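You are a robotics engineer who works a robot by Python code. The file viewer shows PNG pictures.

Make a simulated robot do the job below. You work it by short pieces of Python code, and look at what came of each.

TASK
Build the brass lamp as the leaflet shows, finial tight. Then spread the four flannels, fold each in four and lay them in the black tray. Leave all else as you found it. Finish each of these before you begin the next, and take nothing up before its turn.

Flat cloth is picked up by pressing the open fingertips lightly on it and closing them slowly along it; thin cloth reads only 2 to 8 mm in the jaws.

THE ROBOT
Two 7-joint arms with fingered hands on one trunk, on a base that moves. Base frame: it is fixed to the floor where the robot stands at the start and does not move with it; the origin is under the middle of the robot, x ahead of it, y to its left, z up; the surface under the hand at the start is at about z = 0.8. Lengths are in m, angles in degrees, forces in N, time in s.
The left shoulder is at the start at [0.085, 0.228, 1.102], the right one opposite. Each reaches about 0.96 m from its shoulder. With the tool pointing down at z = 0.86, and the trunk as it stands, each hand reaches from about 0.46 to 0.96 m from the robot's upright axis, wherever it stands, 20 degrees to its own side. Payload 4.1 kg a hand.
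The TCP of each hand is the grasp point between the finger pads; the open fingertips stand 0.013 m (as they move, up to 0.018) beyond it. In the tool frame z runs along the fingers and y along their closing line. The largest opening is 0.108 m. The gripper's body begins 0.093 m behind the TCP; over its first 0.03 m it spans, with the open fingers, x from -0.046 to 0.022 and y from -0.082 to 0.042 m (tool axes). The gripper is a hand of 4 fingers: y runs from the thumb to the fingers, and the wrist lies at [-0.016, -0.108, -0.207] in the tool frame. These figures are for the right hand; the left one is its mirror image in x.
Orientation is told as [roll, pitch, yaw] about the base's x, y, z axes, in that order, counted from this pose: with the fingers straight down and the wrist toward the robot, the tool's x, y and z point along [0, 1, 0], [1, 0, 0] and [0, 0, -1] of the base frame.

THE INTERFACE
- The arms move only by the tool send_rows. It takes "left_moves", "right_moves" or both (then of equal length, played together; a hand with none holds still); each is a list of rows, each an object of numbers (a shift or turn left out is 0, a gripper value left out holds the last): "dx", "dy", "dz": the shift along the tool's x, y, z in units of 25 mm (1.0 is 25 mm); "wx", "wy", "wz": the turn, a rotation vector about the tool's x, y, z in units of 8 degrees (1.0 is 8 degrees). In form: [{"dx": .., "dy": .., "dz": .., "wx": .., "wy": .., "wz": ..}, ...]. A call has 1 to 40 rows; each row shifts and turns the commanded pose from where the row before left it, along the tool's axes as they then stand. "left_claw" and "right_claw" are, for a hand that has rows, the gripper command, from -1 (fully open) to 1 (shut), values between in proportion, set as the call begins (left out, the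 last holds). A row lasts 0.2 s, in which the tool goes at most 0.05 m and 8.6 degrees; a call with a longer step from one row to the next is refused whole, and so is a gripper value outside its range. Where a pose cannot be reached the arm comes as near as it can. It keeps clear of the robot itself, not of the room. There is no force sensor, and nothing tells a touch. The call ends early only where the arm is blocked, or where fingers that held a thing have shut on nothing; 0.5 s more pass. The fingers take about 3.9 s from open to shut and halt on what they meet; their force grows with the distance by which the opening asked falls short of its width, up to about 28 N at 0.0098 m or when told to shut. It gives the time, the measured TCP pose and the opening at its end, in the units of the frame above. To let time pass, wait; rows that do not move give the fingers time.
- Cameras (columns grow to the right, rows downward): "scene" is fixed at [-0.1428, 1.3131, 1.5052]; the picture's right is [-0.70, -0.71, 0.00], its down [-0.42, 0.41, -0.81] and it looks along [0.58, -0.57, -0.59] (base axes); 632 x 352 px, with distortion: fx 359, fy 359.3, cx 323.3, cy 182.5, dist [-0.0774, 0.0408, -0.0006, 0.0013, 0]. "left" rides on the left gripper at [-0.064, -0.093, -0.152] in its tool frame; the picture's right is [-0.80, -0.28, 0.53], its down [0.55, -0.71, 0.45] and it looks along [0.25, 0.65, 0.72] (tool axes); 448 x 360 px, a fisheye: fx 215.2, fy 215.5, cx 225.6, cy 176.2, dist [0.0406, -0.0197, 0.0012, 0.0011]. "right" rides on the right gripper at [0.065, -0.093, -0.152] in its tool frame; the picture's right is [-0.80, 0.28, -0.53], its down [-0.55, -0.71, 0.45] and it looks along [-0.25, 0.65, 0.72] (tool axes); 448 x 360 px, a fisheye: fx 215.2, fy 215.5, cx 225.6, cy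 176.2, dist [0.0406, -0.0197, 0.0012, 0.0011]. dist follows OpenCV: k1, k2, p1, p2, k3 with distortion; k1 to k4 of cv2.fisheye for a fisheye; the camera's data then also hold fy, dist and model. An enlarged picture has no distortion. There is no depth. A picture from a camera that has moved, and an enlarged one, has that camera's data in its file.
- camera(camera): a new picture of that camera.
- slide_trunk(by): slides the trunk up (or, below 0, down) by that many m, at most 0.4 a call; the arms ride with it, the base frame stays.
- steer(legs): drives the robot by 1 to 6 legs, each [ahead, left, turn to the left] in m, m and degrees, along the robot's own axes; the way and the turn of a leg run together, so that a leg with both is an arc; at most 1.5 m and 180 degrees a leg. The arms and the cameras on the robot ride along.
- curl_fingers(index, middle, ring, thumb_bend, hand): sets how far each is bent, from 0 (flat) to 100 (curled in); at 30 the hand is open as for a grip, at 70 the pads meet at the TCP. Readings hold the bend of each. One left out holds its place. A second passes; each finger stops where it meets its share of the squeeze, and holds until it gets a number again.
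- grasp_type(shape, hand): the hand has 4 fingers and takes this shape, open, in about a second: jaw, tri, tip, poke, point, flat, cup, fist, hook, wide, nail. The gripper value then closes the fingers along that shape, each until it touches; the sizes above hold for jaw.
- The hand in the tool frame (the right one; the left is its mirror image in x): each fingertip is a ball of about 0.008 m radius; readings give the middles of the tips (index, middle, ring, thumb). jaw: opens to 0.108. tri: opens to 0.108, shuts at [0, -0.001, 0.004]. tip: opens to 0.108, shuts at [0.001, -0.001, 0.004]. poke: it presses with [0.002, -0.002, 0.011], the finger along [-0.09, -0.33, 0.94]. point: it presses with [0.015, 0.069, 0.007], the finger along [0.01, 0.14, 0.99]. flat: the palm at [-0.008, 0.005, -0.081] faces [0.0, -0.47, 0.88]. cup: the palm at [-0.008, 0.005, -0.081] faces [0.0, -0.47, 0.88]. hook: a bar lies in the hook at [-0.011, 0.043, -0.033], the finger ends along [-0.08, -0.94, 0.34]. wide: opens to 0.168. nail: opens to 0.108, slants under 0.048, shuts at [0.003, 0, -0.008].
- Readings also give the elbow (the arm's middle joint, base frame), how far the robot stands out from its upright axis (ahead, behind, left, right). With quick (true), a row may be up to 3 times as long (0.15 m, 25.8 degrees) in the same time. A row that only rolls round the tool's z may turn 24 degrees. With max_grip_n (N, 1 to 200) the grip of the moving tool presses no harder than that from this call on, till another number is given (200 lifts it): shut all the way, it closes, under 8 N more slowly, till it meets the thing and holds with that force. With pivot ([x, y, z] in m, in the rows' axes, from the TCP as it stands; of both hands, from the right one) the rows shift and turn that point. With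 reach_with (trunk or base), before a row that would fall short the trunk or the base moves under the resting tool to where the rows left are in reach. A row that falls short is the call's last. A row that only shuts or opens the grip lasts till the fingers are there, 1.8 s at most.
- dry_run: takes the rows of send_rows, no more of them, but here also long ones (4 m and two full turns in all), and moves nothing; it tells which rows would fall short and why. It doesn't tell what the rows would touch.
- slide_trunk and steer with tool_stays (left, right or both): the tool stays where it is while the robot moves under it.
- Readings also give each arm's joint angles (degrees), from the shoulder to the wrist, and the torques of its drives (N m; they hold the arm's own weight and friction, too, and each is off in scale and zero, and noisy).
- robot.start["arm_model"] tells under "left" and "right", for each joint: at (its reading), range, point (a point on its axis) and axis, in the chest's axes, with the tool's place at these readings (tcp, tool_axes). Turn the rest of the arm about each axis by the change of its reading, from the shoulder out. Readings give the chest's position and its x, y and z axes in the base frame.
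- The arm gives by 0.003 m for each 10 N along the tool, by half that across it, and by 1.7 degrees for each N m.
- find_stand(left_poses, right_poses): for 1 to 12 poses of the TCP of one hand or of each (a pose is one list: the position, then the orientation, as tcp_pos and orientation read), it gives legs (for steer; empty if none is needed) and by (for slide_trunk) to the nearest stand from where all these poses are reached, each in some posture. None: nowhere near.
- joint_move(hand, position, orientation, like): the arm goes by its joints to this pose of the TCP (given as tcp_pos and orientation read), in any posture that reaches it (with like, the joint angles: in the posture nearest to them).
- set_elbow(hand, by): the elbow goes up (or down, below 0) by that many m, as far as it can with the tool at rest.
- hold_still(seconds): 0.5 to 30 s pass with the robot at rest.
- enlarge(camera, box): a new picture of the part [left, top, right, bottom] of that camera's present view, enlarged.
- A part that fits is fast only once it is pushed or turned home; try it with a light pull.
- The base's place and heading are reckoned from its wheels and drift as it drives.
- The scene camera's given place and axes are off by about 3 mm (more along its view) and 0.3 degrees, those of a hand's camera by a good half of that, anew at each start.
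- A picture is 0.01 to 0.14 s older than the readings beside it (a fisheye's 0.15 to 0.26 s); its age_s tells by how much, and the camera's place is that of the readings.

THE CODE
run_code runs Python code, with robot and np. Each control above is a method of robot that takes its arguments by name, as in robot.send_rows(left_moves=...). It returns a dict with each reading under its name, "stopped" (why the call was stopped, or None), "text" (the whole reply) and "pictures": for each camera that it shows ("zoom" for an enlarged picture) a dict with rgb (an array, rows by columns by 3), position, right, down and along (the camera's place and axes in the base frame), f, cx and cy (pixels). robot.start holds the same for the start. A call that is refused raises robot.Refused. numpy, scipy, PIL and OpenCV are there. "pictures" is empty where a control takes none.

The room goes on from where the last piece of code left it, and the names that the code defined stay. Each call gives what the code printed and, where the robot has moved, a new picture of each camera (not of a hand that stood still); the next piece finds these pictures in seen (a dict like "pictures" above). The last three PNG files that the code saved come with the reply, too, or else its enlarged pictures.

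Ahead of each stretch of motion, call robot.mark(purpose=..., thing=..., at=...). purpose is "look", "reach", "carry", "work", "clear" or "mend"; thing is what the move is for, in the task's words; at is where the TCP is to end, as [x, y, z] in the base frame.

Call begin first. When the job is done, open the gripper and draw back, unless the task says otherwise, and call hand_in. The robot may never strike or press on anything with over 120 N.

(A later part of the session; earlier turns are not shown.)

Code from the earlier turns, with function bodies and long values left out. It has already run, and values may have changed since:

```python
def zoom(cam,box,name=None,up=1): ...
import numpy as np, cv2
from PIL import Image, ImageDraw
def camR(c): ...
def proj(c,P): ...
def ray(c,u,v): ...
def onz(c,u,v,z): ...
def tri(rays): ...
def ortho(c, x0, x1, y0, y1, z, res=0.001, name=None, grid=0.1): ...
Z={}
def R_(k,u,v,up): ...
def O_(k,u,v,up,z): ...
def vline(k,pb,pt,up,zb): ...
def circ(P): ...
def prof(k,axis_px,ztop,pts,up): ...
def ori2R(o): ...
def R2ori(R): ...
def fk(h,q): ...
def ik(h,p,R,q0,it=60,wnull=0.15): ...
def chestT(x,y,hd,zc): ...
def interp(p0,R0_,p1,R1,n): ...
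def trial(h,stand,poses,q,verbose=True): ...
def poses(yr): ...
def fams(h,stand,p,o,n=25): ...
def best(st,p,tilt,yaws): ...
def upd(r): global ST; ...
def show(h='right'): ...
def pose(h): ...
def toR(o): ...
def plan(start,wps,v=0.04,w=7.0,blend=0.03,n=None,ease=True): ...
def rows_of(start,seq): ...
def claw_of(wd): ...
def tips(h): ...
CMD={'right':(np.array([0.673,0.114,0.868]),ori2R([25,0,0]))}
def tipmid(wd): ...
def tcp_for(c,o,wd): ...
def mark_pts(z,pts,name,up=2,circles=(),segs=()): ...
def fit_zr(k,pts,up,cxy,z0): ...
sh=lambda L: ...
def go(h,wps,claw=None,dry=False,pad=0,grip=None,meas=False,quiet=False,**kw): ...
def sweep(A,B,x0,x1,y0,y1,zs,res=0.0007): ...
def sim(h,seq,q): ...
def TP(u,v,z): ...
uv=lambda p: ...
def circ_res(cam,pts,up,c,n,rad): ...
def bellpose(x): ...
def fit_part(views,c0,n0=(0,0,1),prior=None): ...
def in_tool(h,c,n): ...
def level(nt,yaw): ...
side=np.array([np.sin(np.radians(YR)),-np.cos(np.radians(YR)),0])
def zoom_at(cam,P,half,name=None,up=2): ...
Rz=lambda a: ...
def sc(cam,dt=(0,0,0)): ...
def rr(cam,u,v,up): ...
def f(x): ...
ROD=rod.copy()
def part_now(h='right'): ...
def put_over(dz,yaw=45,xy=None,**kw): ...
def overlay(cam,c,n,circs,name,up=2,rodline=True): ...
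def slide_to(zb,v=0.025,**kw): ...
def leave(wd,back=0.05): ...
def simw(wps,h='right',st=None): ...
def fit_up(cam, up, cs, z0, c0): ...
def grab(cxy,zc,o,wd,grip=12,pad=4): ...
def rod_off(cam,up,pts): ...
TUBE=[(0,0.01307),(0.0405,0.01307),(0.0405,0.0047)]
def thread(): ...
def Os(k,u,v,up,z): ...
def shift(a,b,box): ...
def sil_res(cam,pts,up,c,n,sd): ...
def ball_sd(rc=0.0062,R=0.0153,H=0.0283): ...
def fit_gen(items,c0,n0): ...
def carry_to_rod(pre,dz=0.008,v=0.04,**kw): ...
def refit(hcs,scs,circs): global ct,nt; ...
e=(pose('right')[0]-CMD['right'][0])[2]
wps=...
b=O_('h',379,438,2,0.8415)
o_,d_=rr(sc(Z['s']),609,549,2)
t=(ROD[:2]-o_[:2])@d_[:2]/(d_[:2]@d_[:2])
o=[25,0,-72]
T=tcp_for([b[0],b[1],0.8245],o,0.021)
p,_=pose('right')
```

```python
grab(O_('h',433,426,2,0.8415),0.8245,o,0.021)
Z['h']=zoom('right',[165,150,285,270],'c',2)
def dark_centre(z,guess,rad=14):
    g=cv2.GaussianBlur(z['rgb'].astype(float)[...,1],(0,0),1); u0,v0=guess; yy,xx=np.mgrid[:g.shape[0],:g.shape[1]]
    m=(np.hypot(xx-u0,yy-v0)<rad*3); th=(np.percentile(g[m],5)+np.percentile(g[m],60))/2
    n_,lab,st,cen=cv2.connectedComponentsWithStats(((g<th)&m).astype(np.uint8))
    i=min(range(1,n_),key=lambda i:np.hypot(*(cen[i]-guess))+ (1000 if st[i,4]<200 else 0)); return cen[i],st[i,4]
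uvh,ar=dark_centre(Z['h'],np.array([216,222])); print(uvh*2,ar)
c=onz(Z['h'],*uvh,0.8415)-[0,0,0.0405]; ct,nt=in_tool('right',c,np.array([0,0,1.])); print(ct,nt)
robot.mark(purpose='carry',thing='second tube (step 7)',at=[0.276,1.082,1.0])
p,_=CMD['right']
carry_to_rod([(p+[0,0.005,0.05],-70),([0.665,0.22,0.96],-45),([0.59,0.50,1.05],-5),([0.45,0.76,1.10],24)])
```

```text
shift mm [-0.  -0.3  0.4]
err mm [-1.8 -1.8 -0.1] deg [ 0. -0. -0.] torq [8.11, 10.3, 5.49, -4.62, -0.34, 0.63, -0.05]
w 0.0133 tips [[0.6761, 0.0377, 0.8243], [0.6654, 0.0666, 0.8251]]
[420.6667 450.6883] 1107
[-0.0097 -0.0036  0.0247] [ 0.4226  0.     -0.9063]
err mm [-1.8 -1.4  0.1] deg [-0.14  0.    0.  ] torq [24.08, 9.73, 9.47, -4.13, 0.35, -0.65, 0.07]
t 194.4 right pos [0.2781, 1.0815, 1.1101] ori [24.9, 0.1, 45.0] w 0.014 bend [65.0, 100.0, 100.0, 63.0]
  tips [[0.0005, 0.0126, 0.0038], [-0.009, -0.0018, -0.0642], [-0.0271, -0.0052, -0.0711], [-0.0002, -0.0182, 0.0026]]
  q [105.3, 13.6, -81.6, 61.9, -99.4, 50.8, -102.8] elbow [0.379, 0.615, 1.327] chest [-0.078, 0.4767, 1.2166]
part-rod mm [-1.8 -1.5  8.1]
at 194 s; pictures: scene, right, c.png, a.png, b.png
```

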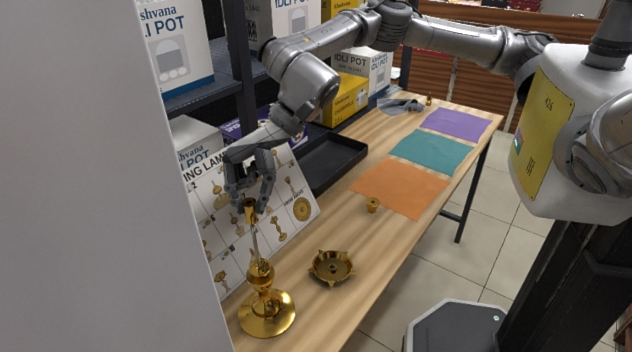

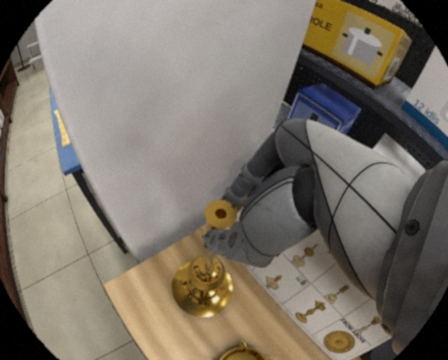

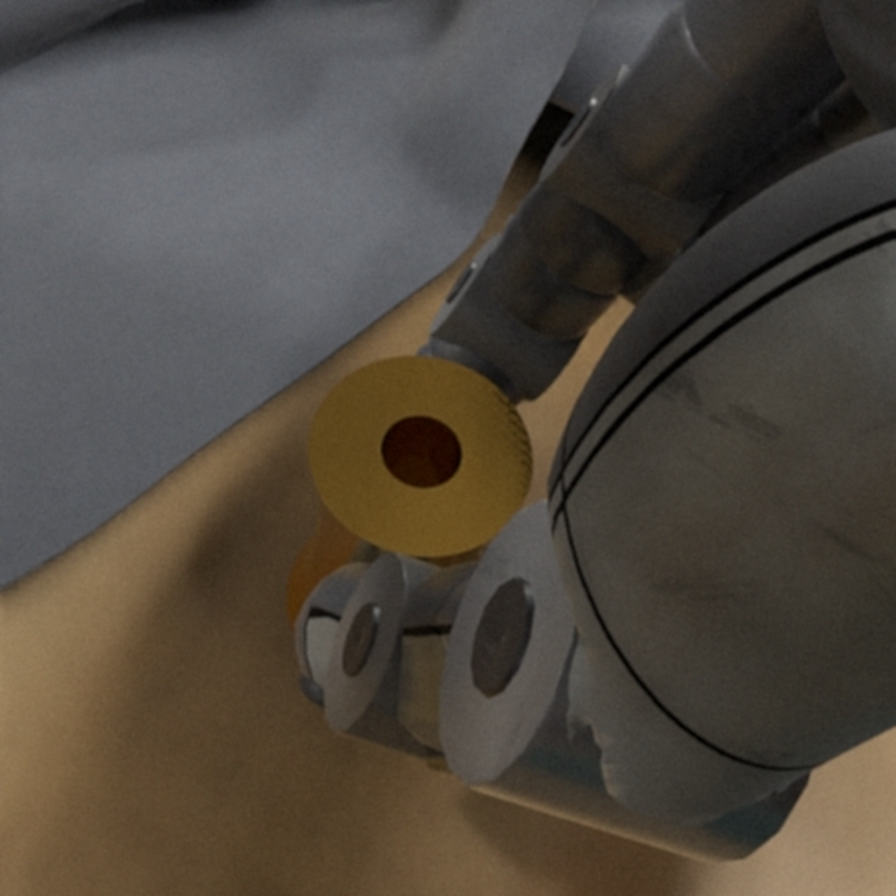

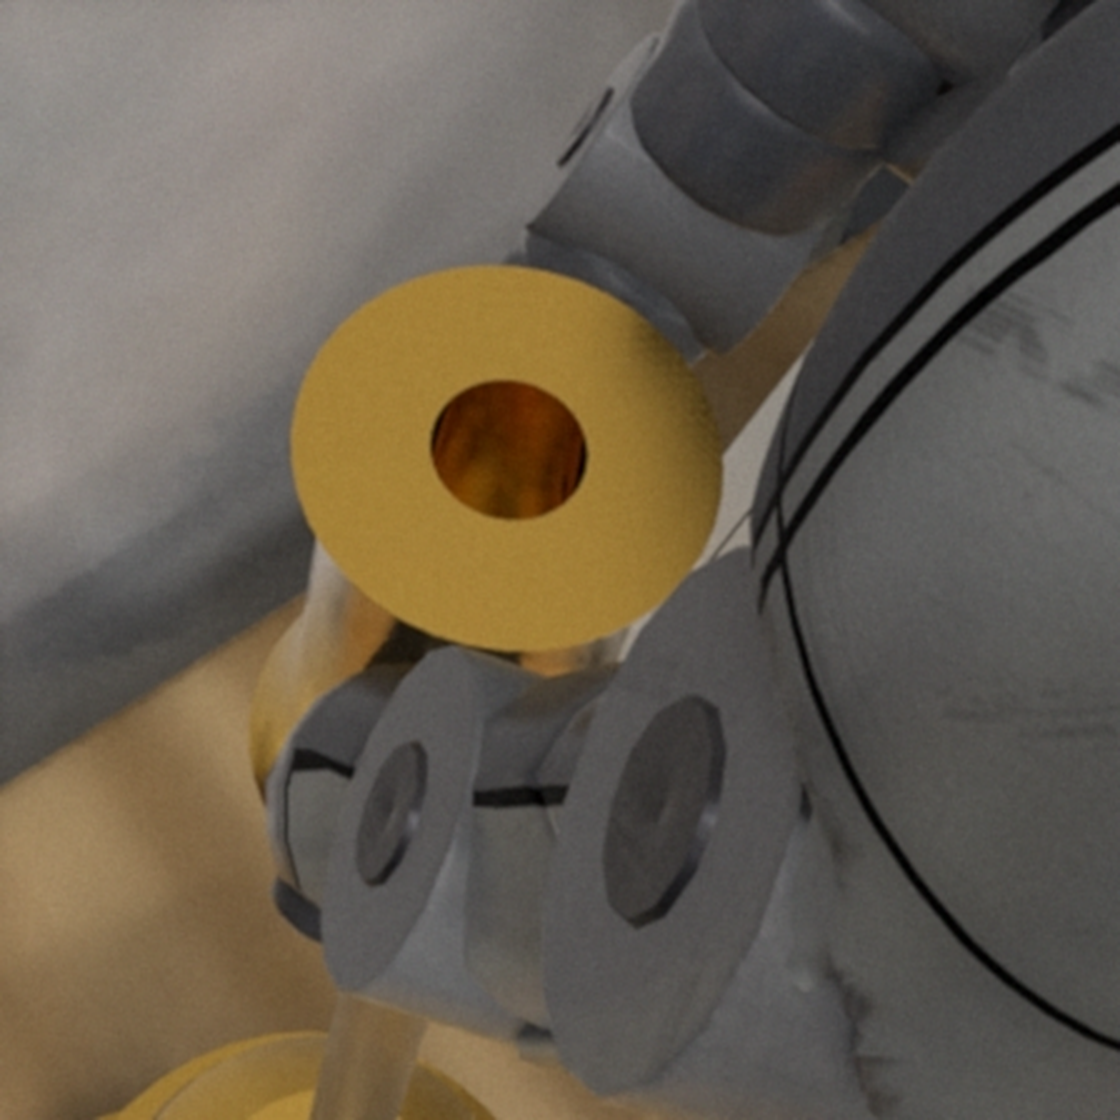

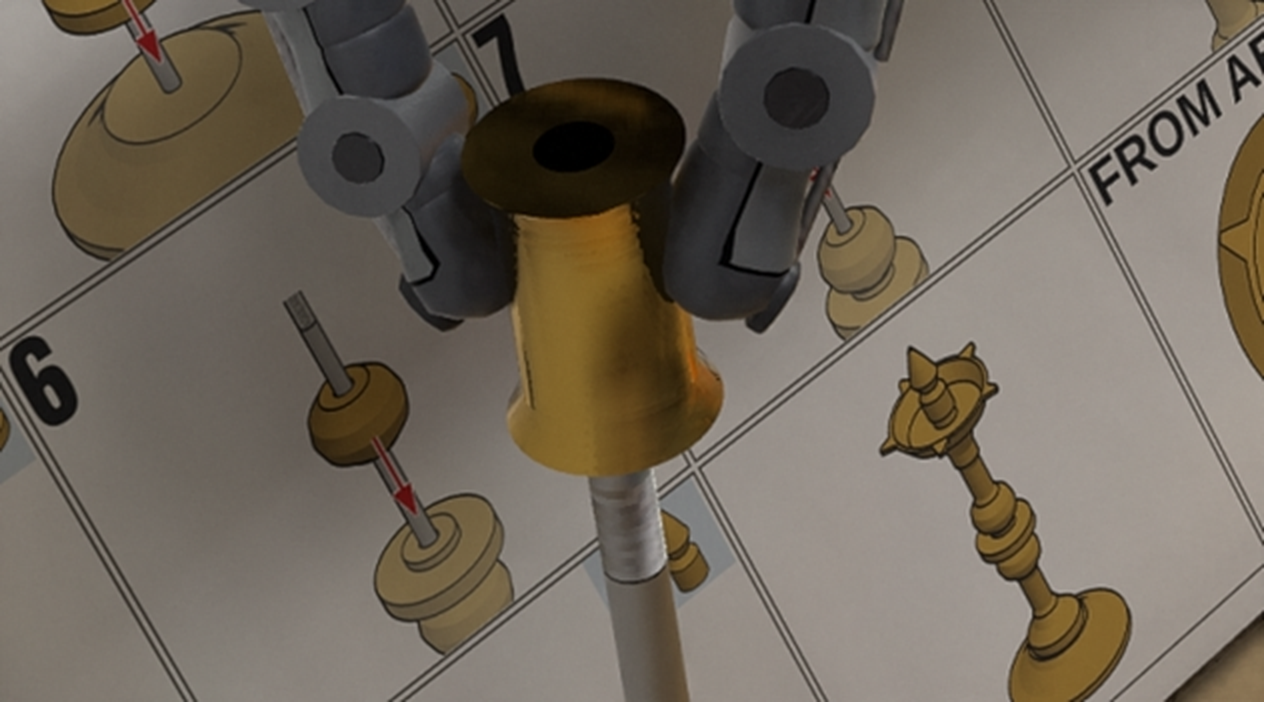

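```python
refit([(0.0405,0.01307,[(291,440),(490,264),(722,475),(523,652),(358,590),(658,330),(347,315)]),(0.0405,0.0047,[(431,447),(507,379),(588,452),(512,520)]),(0,0.01307,[(250,735),(273,655),(260,790)])],
      [(0.0405,0.01307,[(462,160),(593,78),(686,133),(558,217),(513,98),(653,184)]),(0,0.01307,[(506,420),(534,460),(598,477),(684,451),(723,396)])],TUBE)
print('rod off scene',rod_off(sc(Z['s']),2,[(637,570),(657,695)]),'hand',rod_off(Z['h'],2.5,[(380,1020),(358,1110)]))
ok=thread()
c,n=part_now(); Z['s']=zoom('scene',[222,195,284,243]); overlay(sc(Z['s']),c,n,TUBE,'a')
if ok:
    slide_to(0.9735,v=0.022)
    Z['s']=zoom('scene',[222,215,310,285],'b',2)
```

```text
res mm 1.24 part-rod mm [-1.5 -0.1 10.1] axis [-0.003 -0.016  1.   ]
[-0.0081 -0.0024  0.0233] [ 0.413  -0.0151 -0.9106]
rod off scene [0.2, 0.2] hand [0.5, 0.7]
err mm [-1.  -1.3  0.2] deg [-0.09 -0.18  0.  ] torq [23.8, 9.08, 9.85, -3.84, 0.44, -0.72, 0.07]
part-rod mm [0.9 0.2 2.1] axis [-0.003 -0.001  1.   ] w 0.014
err mm [-1.  -0.6 -0.5] deg [-0.04 -0.37  0.  ] torq [24.16, 9.66, 9.35, -4.08, 0.37, -0.68, 0.06]
part-rod mm [-0.   0.7 -7.7] axis [-0.003 -0.001  1.   ] w 0.0147
entered -0.7
err mm [-1.3 -0.8 -0.5] deg [-0.04 -0.37  0.  ] torq [24.22, 7.3, 9.37, -2.84, 0.52, -0.53, 0.08]
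part-rod mm [  -0.3   -0.1 -102. ] z 0.9735 w 0.0143
at 198 s; pictures: scene, right, a.png, b.png
```

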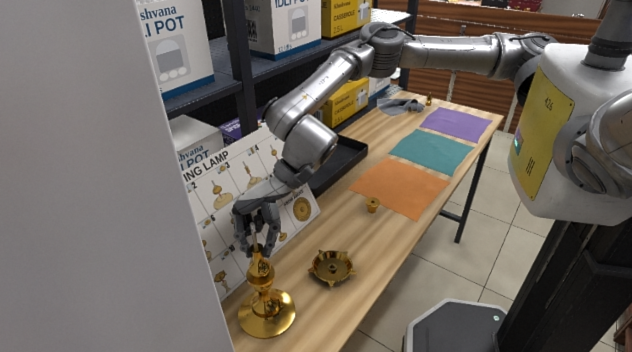

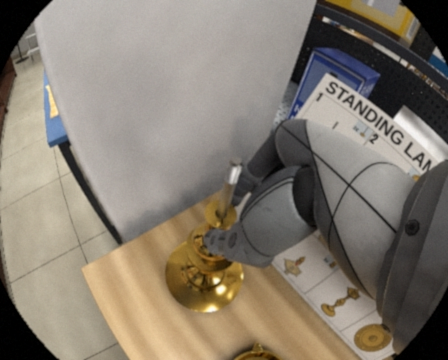

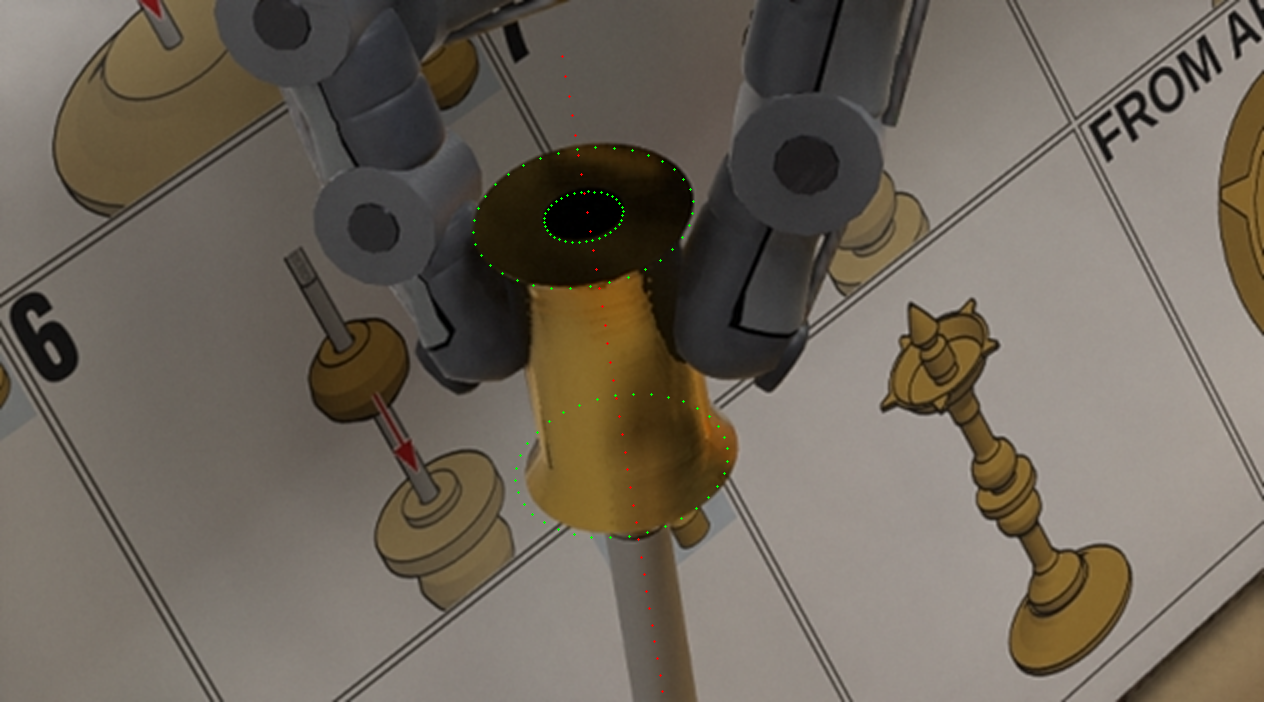

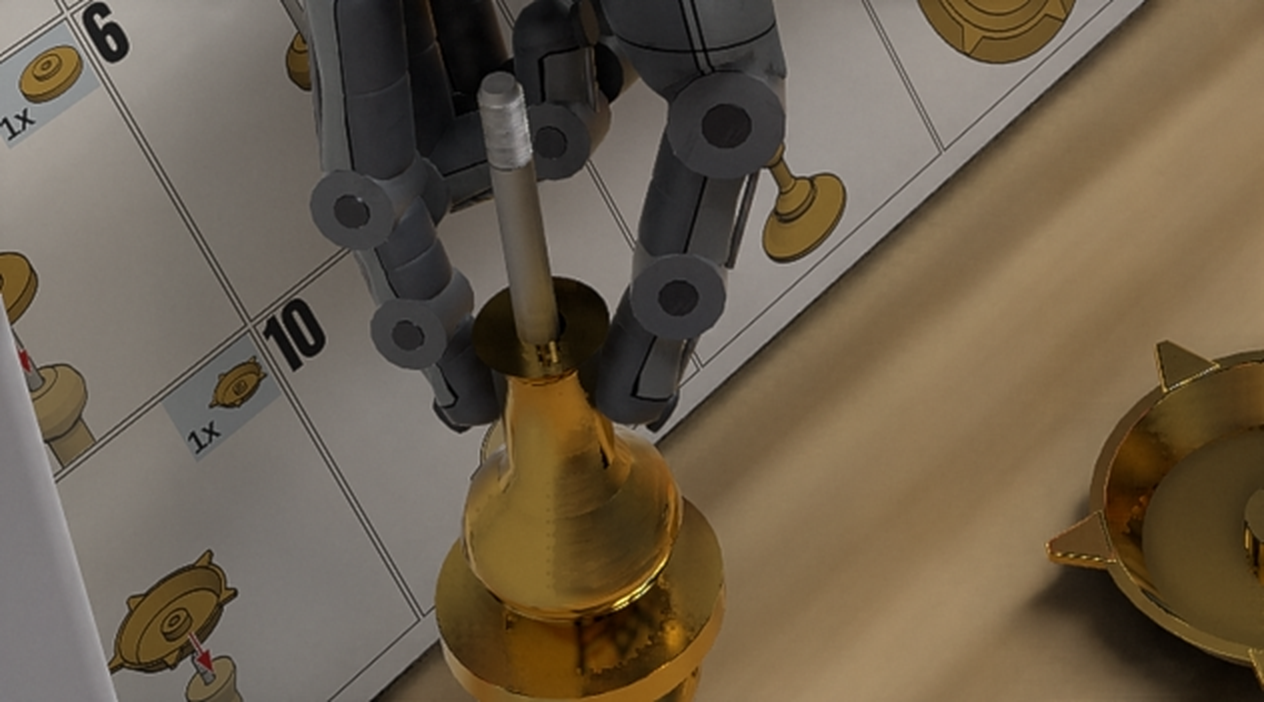

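```python
leave(0.045)
p,R=CMD['right']; w1=p-R[:,2]*0.03+side*0.04
o=[25,0,15]; T=tcp_for([0.3462,0.6381,0.8135],o,0.026)
robot.mark(purpose='reach',thing='flared cup (step 8)',at=list(T))
wps=[(w1,None),([0.34,0.90,1.0],[25,0,38]),(T+[0.002,0.04,0.09],[25,0,20]),(T+[0,0,0.05],o),(T+[0,0,0.036],o)]
go('right',wps+[(T,o)],dry=True)
r=go('right',wps,claw=claw_of(0.066),v=0.04,blend=0.025)
Z['h']=zoom('right',[165,165,285,285],'a',2)
Z['s']=zoom('scene',[222,215,300,275],'b',2)
```

```text
err mm [-1.3 -1.   0.2] deg [-0.04 -0.37  0.  ] torq [23.74, 8.07, 9.42, -3.29, 0.37, -0.52, 0.01]
16 rows: every row is in reach
right fingertips at the last pose, as now bent (base frame): [[0.374, 0.645, 0.814], [0.349, 0.605, 0.861], [0.351, 0.585, 0.861], [0.315, 0.626, 0.814]]
err mm [-1.6 -2.3  1.2] deg [-0.04 -0.22 -0.  ] torq [16.12, 4.76, 6.95, 1.72, -0.09, 0.4, 0.02]
t 203.0 right pos [0.3449, 0.6345, 0.8545] ori [24.9, -0.2, 15.0] w 0.065 bend [45.0, 93.0, 95.0, 46.0]
  tips [[0.0, 0.0401, 0.0042], [-0.0092, -0.0038, -0.051], [-0.0272, -0.0063, -0.0605], [-0.0041, -0.0406, 0.0032]]
  q [74.2, 51.4, -100.5, 139.9, -162.1, 83.1, -32.8] elbow [0.513, 0.347, 1.198] chest [-0.0774, 0.4745, 1.2183]
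at 203 s; pictures: scene, right, a.png, b.png
```

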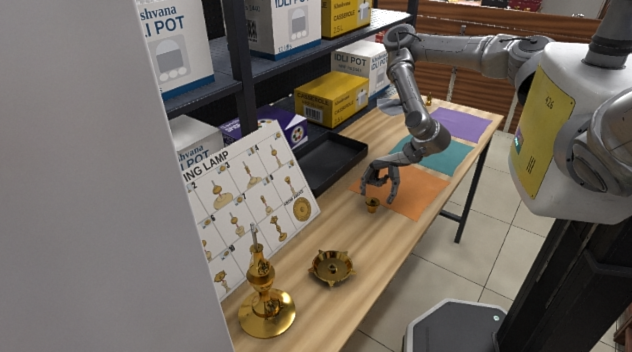

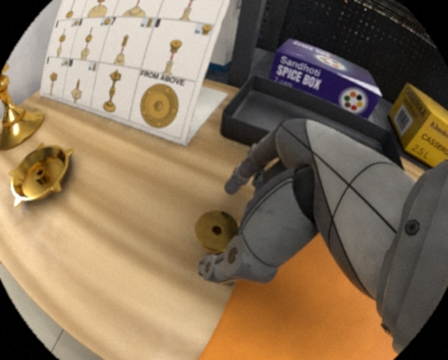

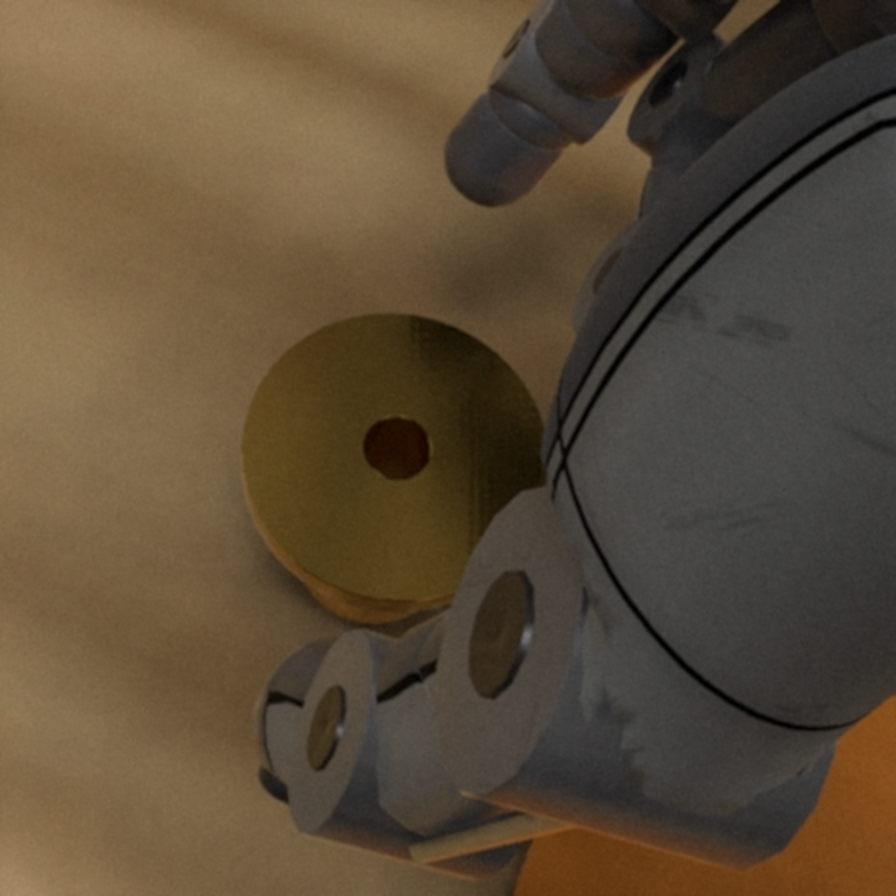

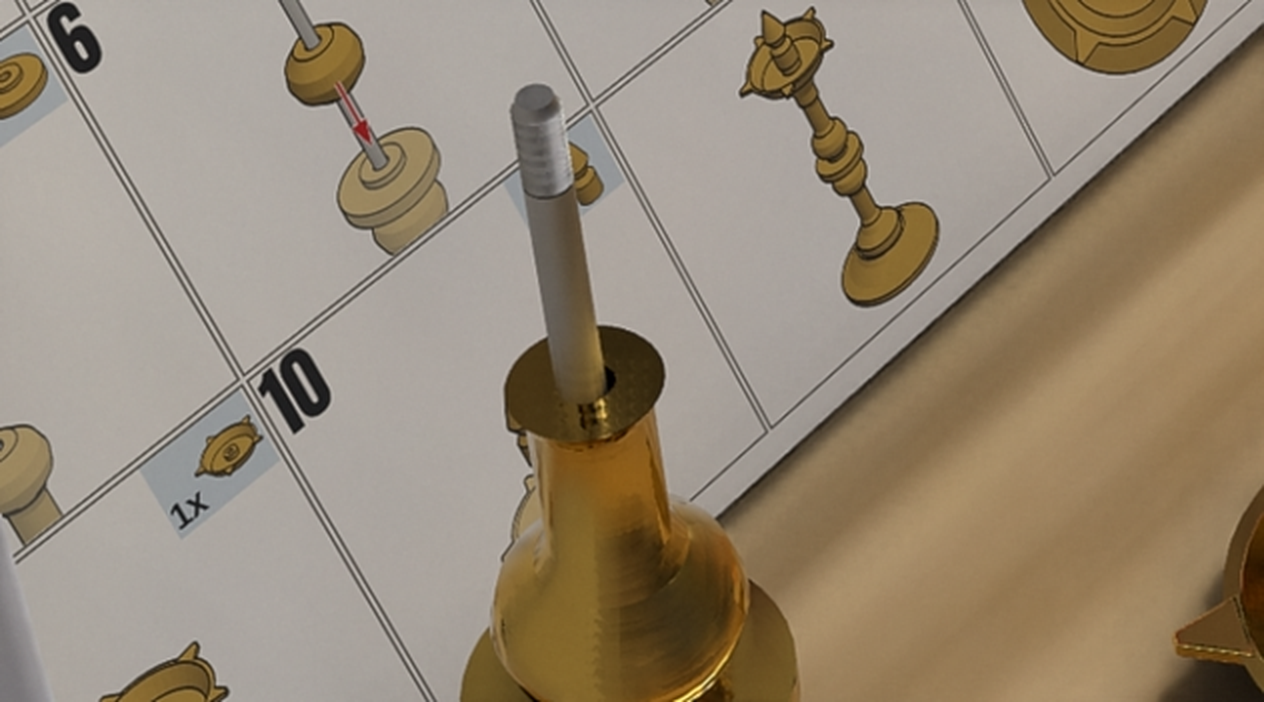

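```python
def rod_update(cam,u,v,up):
    global ROD
    o_,d_=rr(cam,u,v,up); p=o_+d_*(ROD[2]-o_[2])/d_[2]; print('rod shift mm',((p-ROD)*1000).round(1)); ROD=p
rod_update(sc(Z['s']),535,100.2,2)
o_,d_=rr(sc(Z['s']),584,383,2); t=(ROD[:2]-o_[:2])@d_[:2]/(d_[:2]@d_[:2]); print('tube top',o_+t*d_)
b=O_('h',397,448,2,0.8345); print(b,circ([O_('h',u,v,2,0.8345) for u,v in [(241,450),(390,313),(543,425),(395,601),(290,350),(490,350),(290,555)]]))
T=tcp_for([b[0],b[1],0.8132],o,0.026); p,_=pose('right')
r=go('right',[(CMD['right'][0]+T-p,None)],v=0.016,quiet=True); print(tips('right')[[0,3]])
grab(b,0.8132,o,0.026,grip=10,pad=5)
Z['h']=zoom('right',[165,150,285,270],'a',2)
Z['s']=zoom('scene',[350,185,396,218],'b',2)
```

```text
rod shift mm [-0.4 -0.5  0. ]
tube top [0.2754 1.0804 1.0124]
[0.3436 0.6362 0.8345] (array([0.3437, 0.6363]), np.float64(0.021276604967448914), np.float64(0.00016914610559921536))
err mm [-2.2 -0.9  1.2] deg [-0.15  0.17  0.  ] torq [16.87, 4.62, 1.76, 1.13, 0.44, 1.01, -0.03]
[[0.3817 0.6485 0.813 ]
 [0.3048 0.6236 0.8124]]
shift mm [ 0.5 -1.4  0.1]
err mm [-2.5 -0.7  1.5] deg [-0.24  0.14  0.  ] torq [17.27, 5.38, 1.61, 1.1, 0.33, 1.0, 0.03]
w 0.0357 tips [[0.368, 0.6444, 0.8132], [0.3207, 0.6292, 0.8152]]
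at 208 s; pictures: scene, right, a.png, b.png
```

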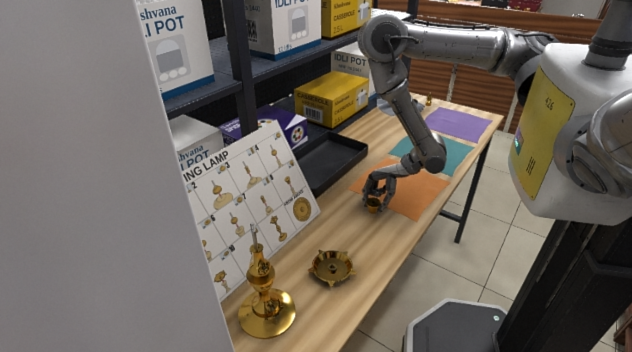

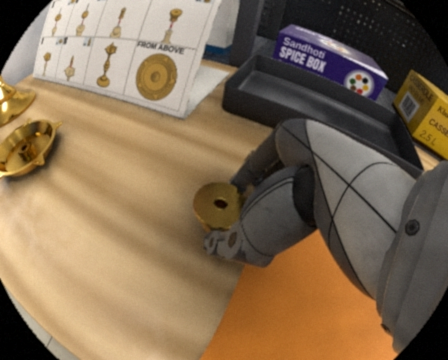

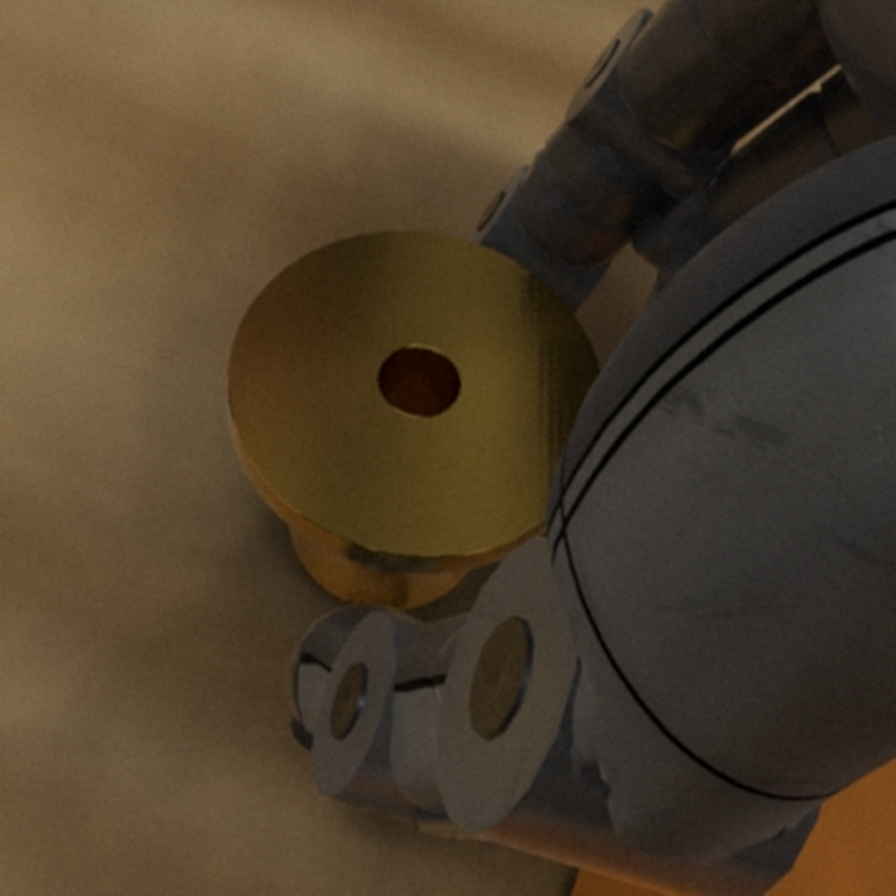

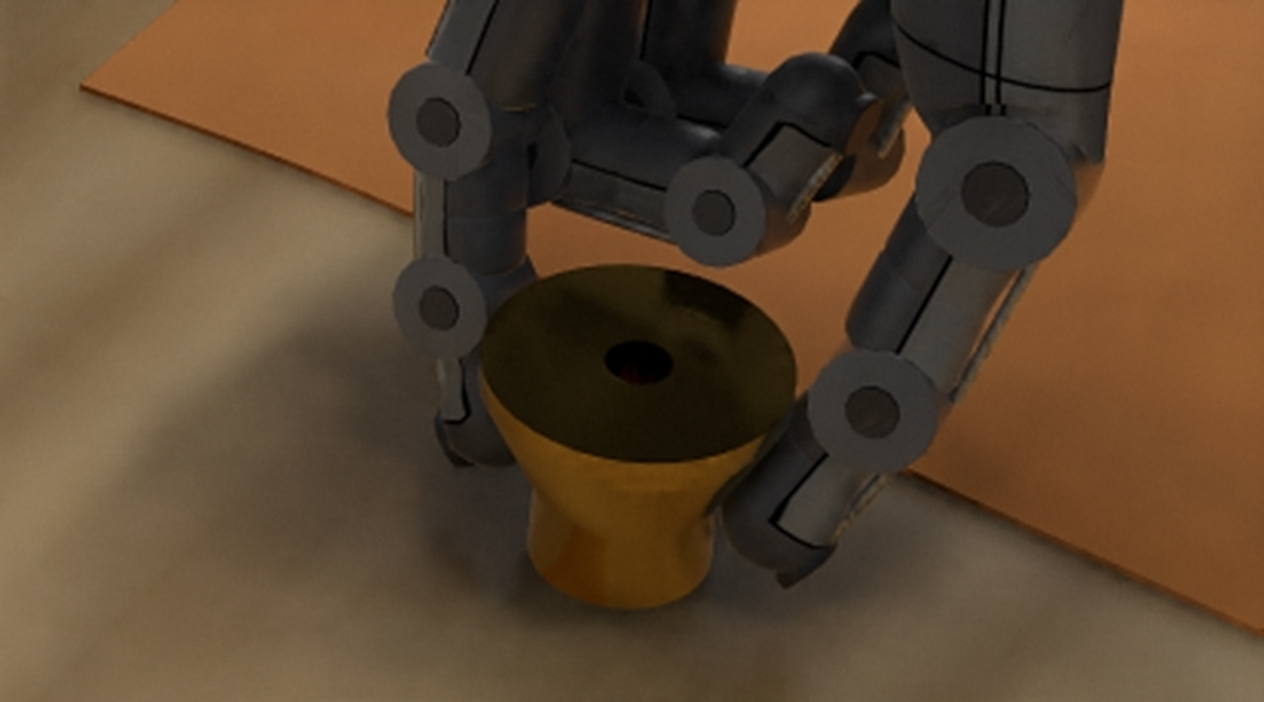

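```python
r=upd(robot.hold_still(seconds=1.0)); show()
Z['h0']=zoom('right',[165,150,285,270],'c',2)
robot.mark(purpose='carry',thing='flared cup (step 8)',at=[0.276,1.081,1.03])
r=go('right',[(CMD['right'][0]+[0.002,0.008,0.028],None)],v=0.012)
Z['h']=zoom('right',[165,150,285,270],'a',2)
Z['s']=zoom('scene',[348,180,394,213],'b',2)
```

```text
t 209.2 right pos [0.3435, 0.6352, 0.8168] ori [24.8, 0.3, 15.0] w 0.0246 bend [57.0, 98.0, 100.0, 64.0]
  tips [[-0.0005, 0.0235, 0.0035], [-0.0094, -0.0041, -0.0592], [-0.027, -0.0076, -0.0681], [0.0, -0.0142, 0.004]]
  q [105.2, 9.4, -144.8, 134.3, -164.2, 77.5, 28.2] elbow [0.38, 0.622, 1.293] chest [-0.078, 0.4757, 1.2168]
STOPPED stopped in row 4 (right hand): the held thing left the tool; the commanded pose is now the measured one
err mm [0. 0. 0.] deg [0. 0. 0.] torq [17.74, 5.66, 2.02, 1.14, 0.15, 0.94, 0.04]
t 210.7 right pos [0.3455, 0.6435, 0.8448] ori [24.8, 0.2, 15.0] w 0.0059 bend [65.0, 93.0, 95.0, 72.0]
  tips [[0.0014, 0.0127, 0.004], [-0.0093, -0.004, -0.0507], [-0.0259, -0.0079, -0.0601], [0.0013, -0.0073, 0.0036]]
  q [107.0, 17.1, -139.5, 136.4, -162.1, 75.7, 19.9] elbow [0.406, 0.589, 1.324] chest [-0.0782, 0.4757, 1.2175]
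at 211 s; pictures: scene, right, c.png, a.png, b.png
```

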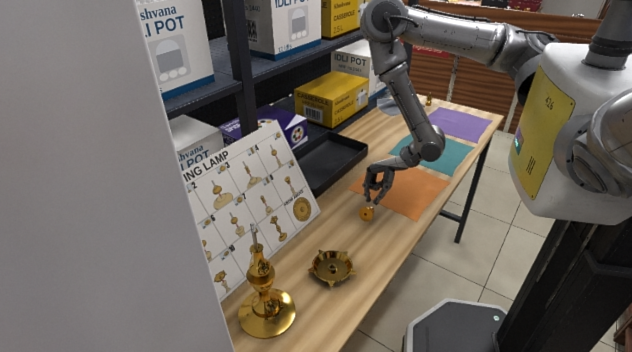

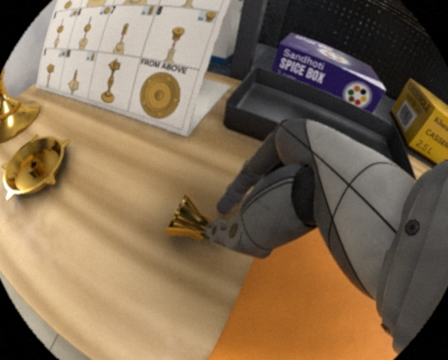

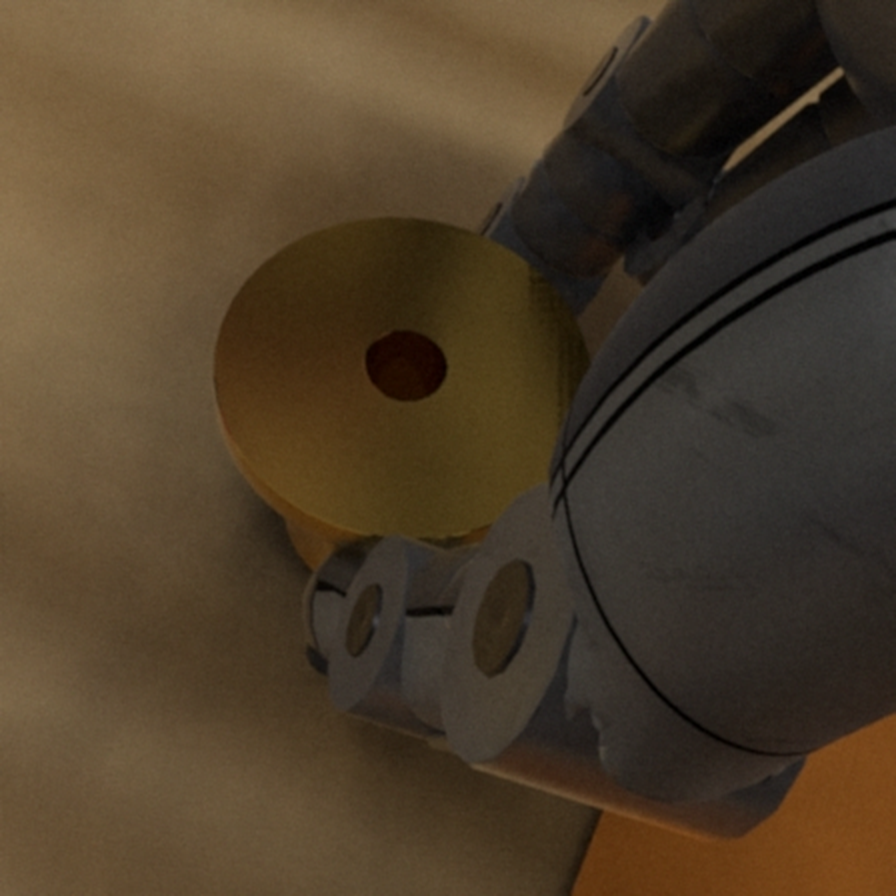

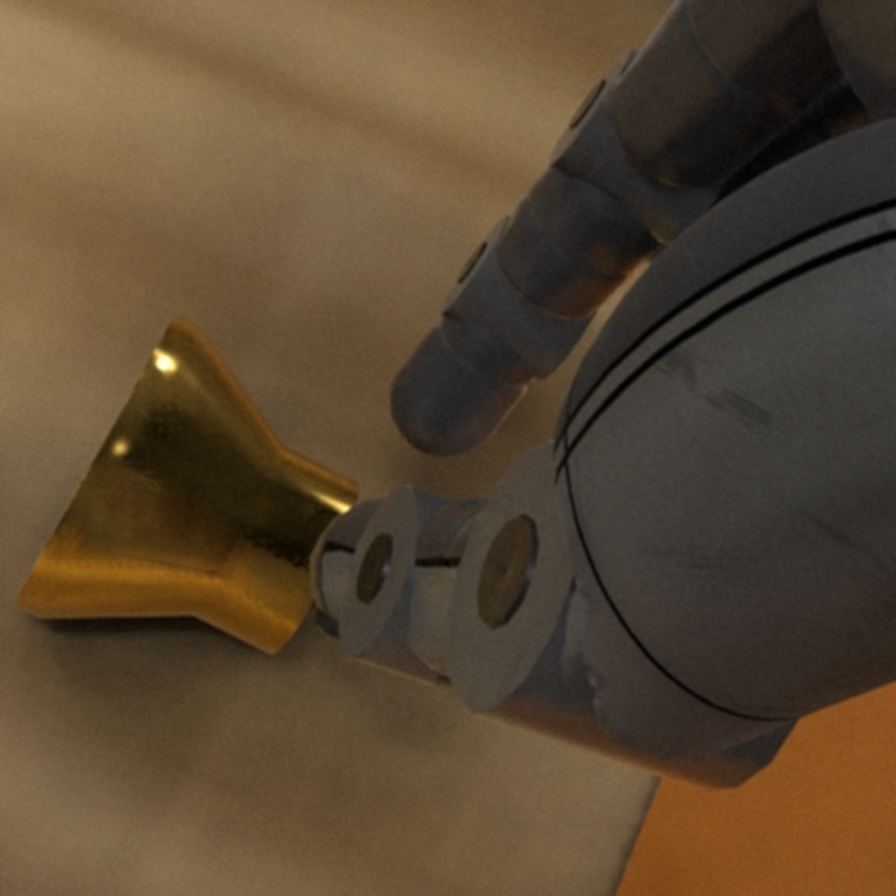

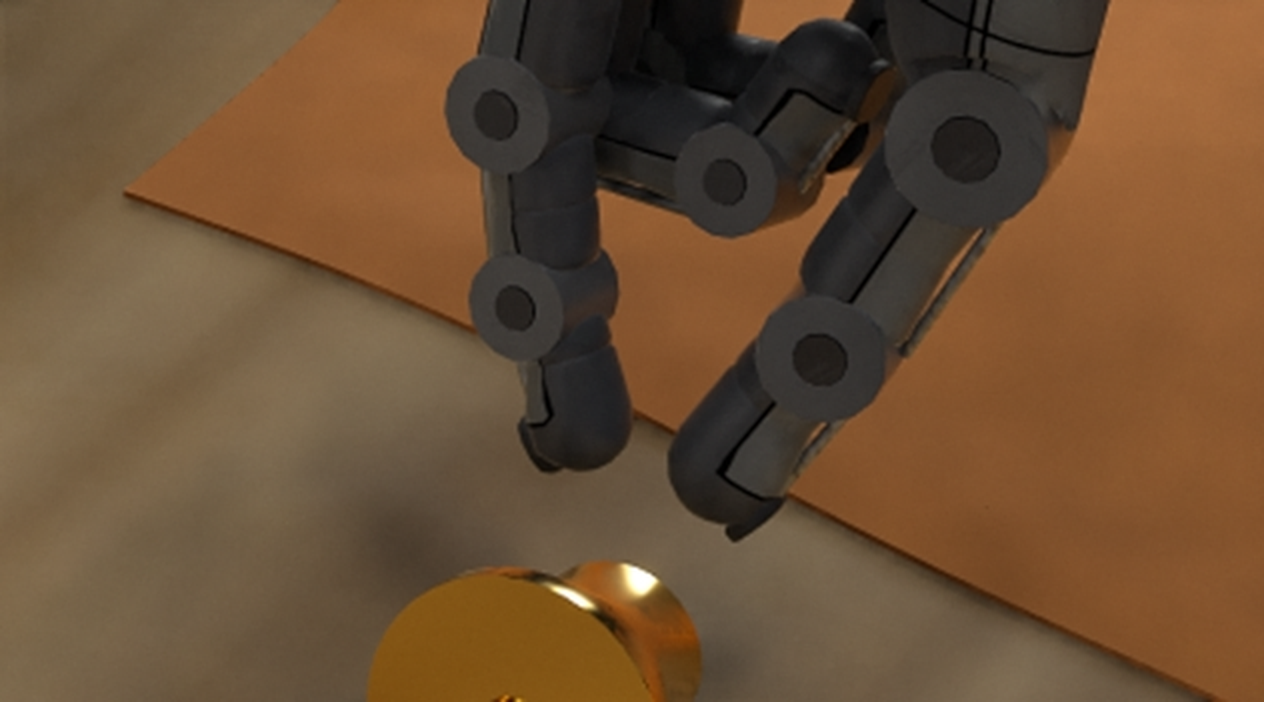

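```python
Z['h']=zoom('right',[155,180,235,260],'a',2.5)
Z['s']=zoom('scene',[346,195,392,228],'b',2)
show()
```

```text
t 210.7 right pos [0.3455, 0.6435, 0.8448] ori [24.8, 0.2, 15.0] w 0.0059 bend [65.0, 93.0, 95.0, 72.0]
  tips [[0.0014, 0.0127, 0.004], [-0.0093, -0.004, -0.0507], [-0.0259, -0.0079, -0.0601], [0.0013, -0.0073, 0.0036]]
  q [107.0, 17.1, -139.5, 136.4, -162.1, 75.7, 19.9] elbow [0.406, 0.589, 1.324] chest [-0.0782, 0.4757, 1.2175]
at 211 s; pictures: a.png, b.png
```

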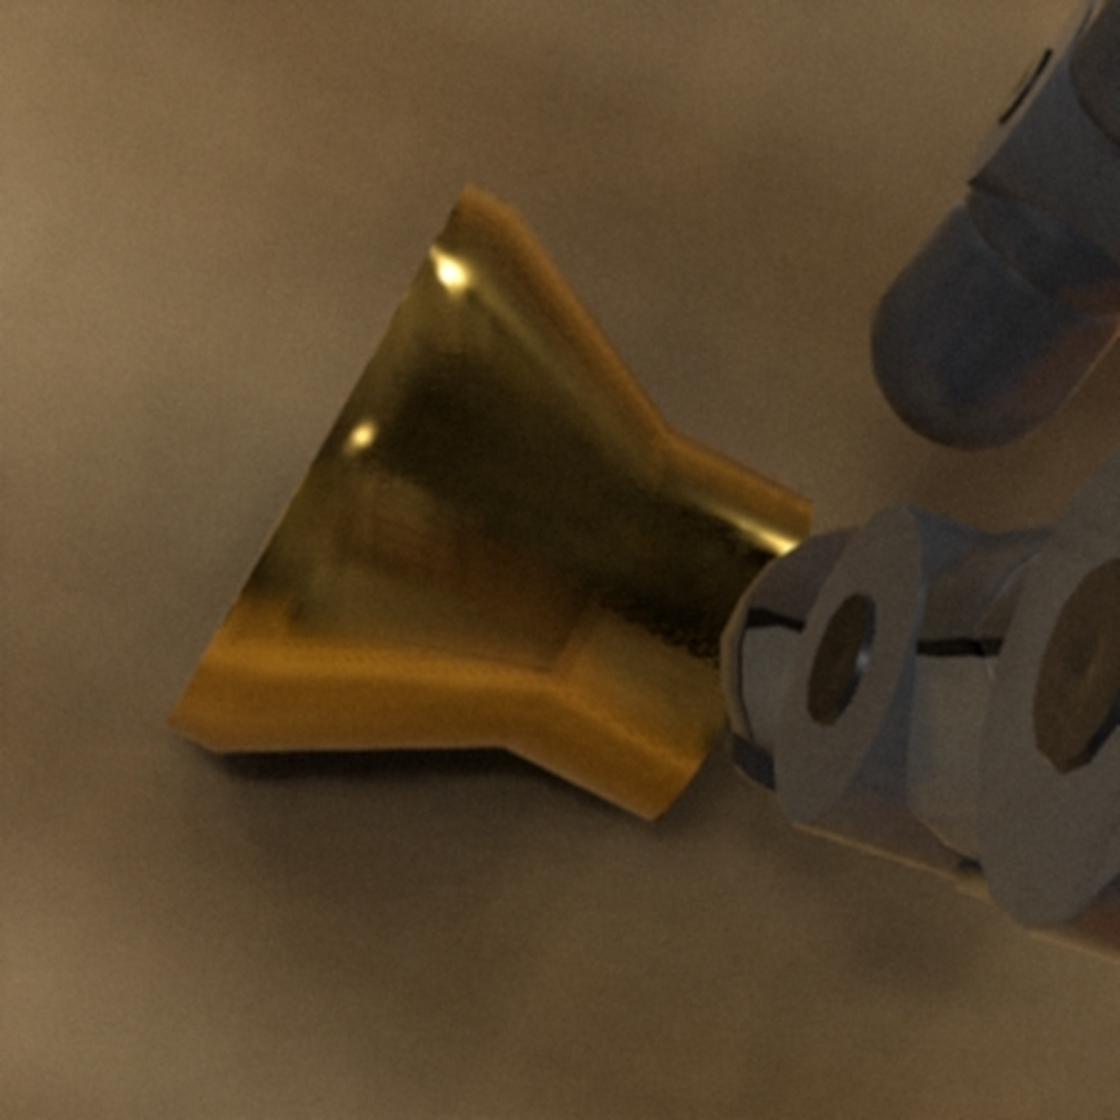

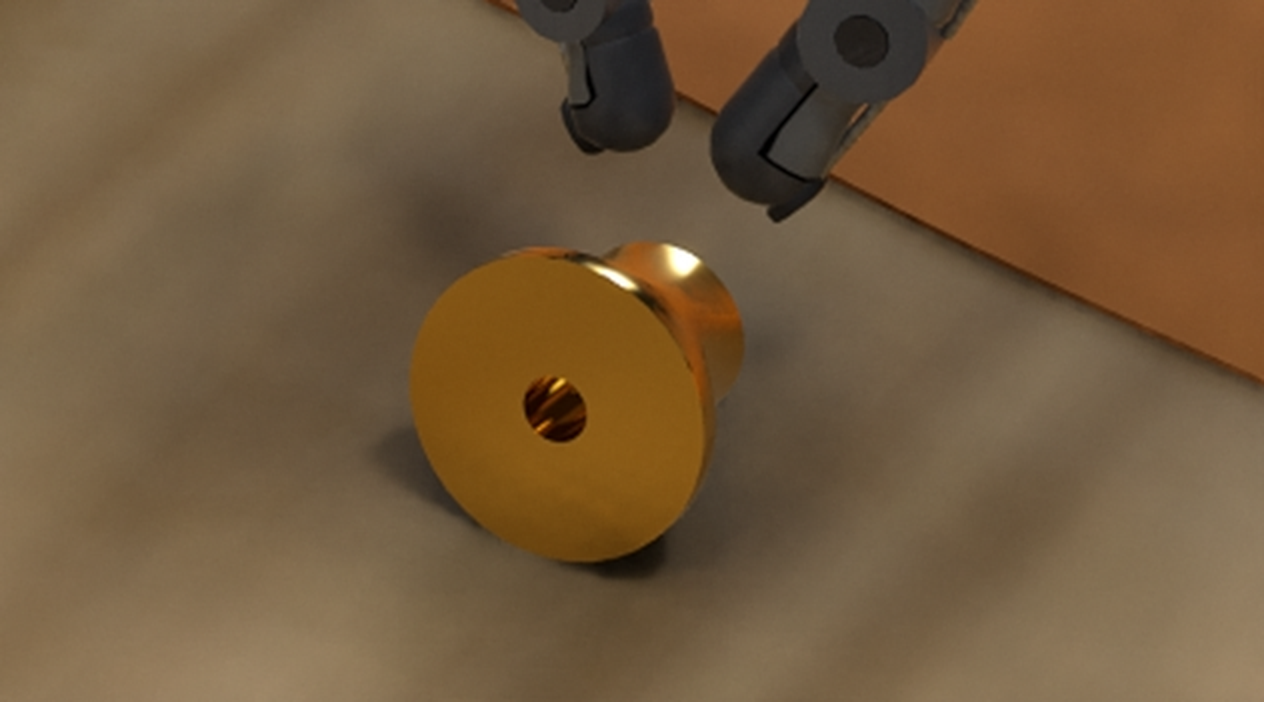

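```python
Image.fromarray(cv2.resize(Z['h']['rgb'],None,fx=2.5,fy=2.5,interpolation=cv2.INTER_CUBIC)).save('a.png')
Image.fromarray(cv2.resize(Z['s']['rgb'],None,fx=2,fy=2,interpolation=cv2.INTER_CUBIC)).save('b.png')
r=robot.camera(camera='right'); Image.fromarray(cv2.resize(r['pictures']['right']['rgb'],None,fx=2,fy=2,interpolation=cv2.INTER_CUBIC)).save('c.png')
```

```text
at 211 s; pictures: a.png, b.png, c.png
```

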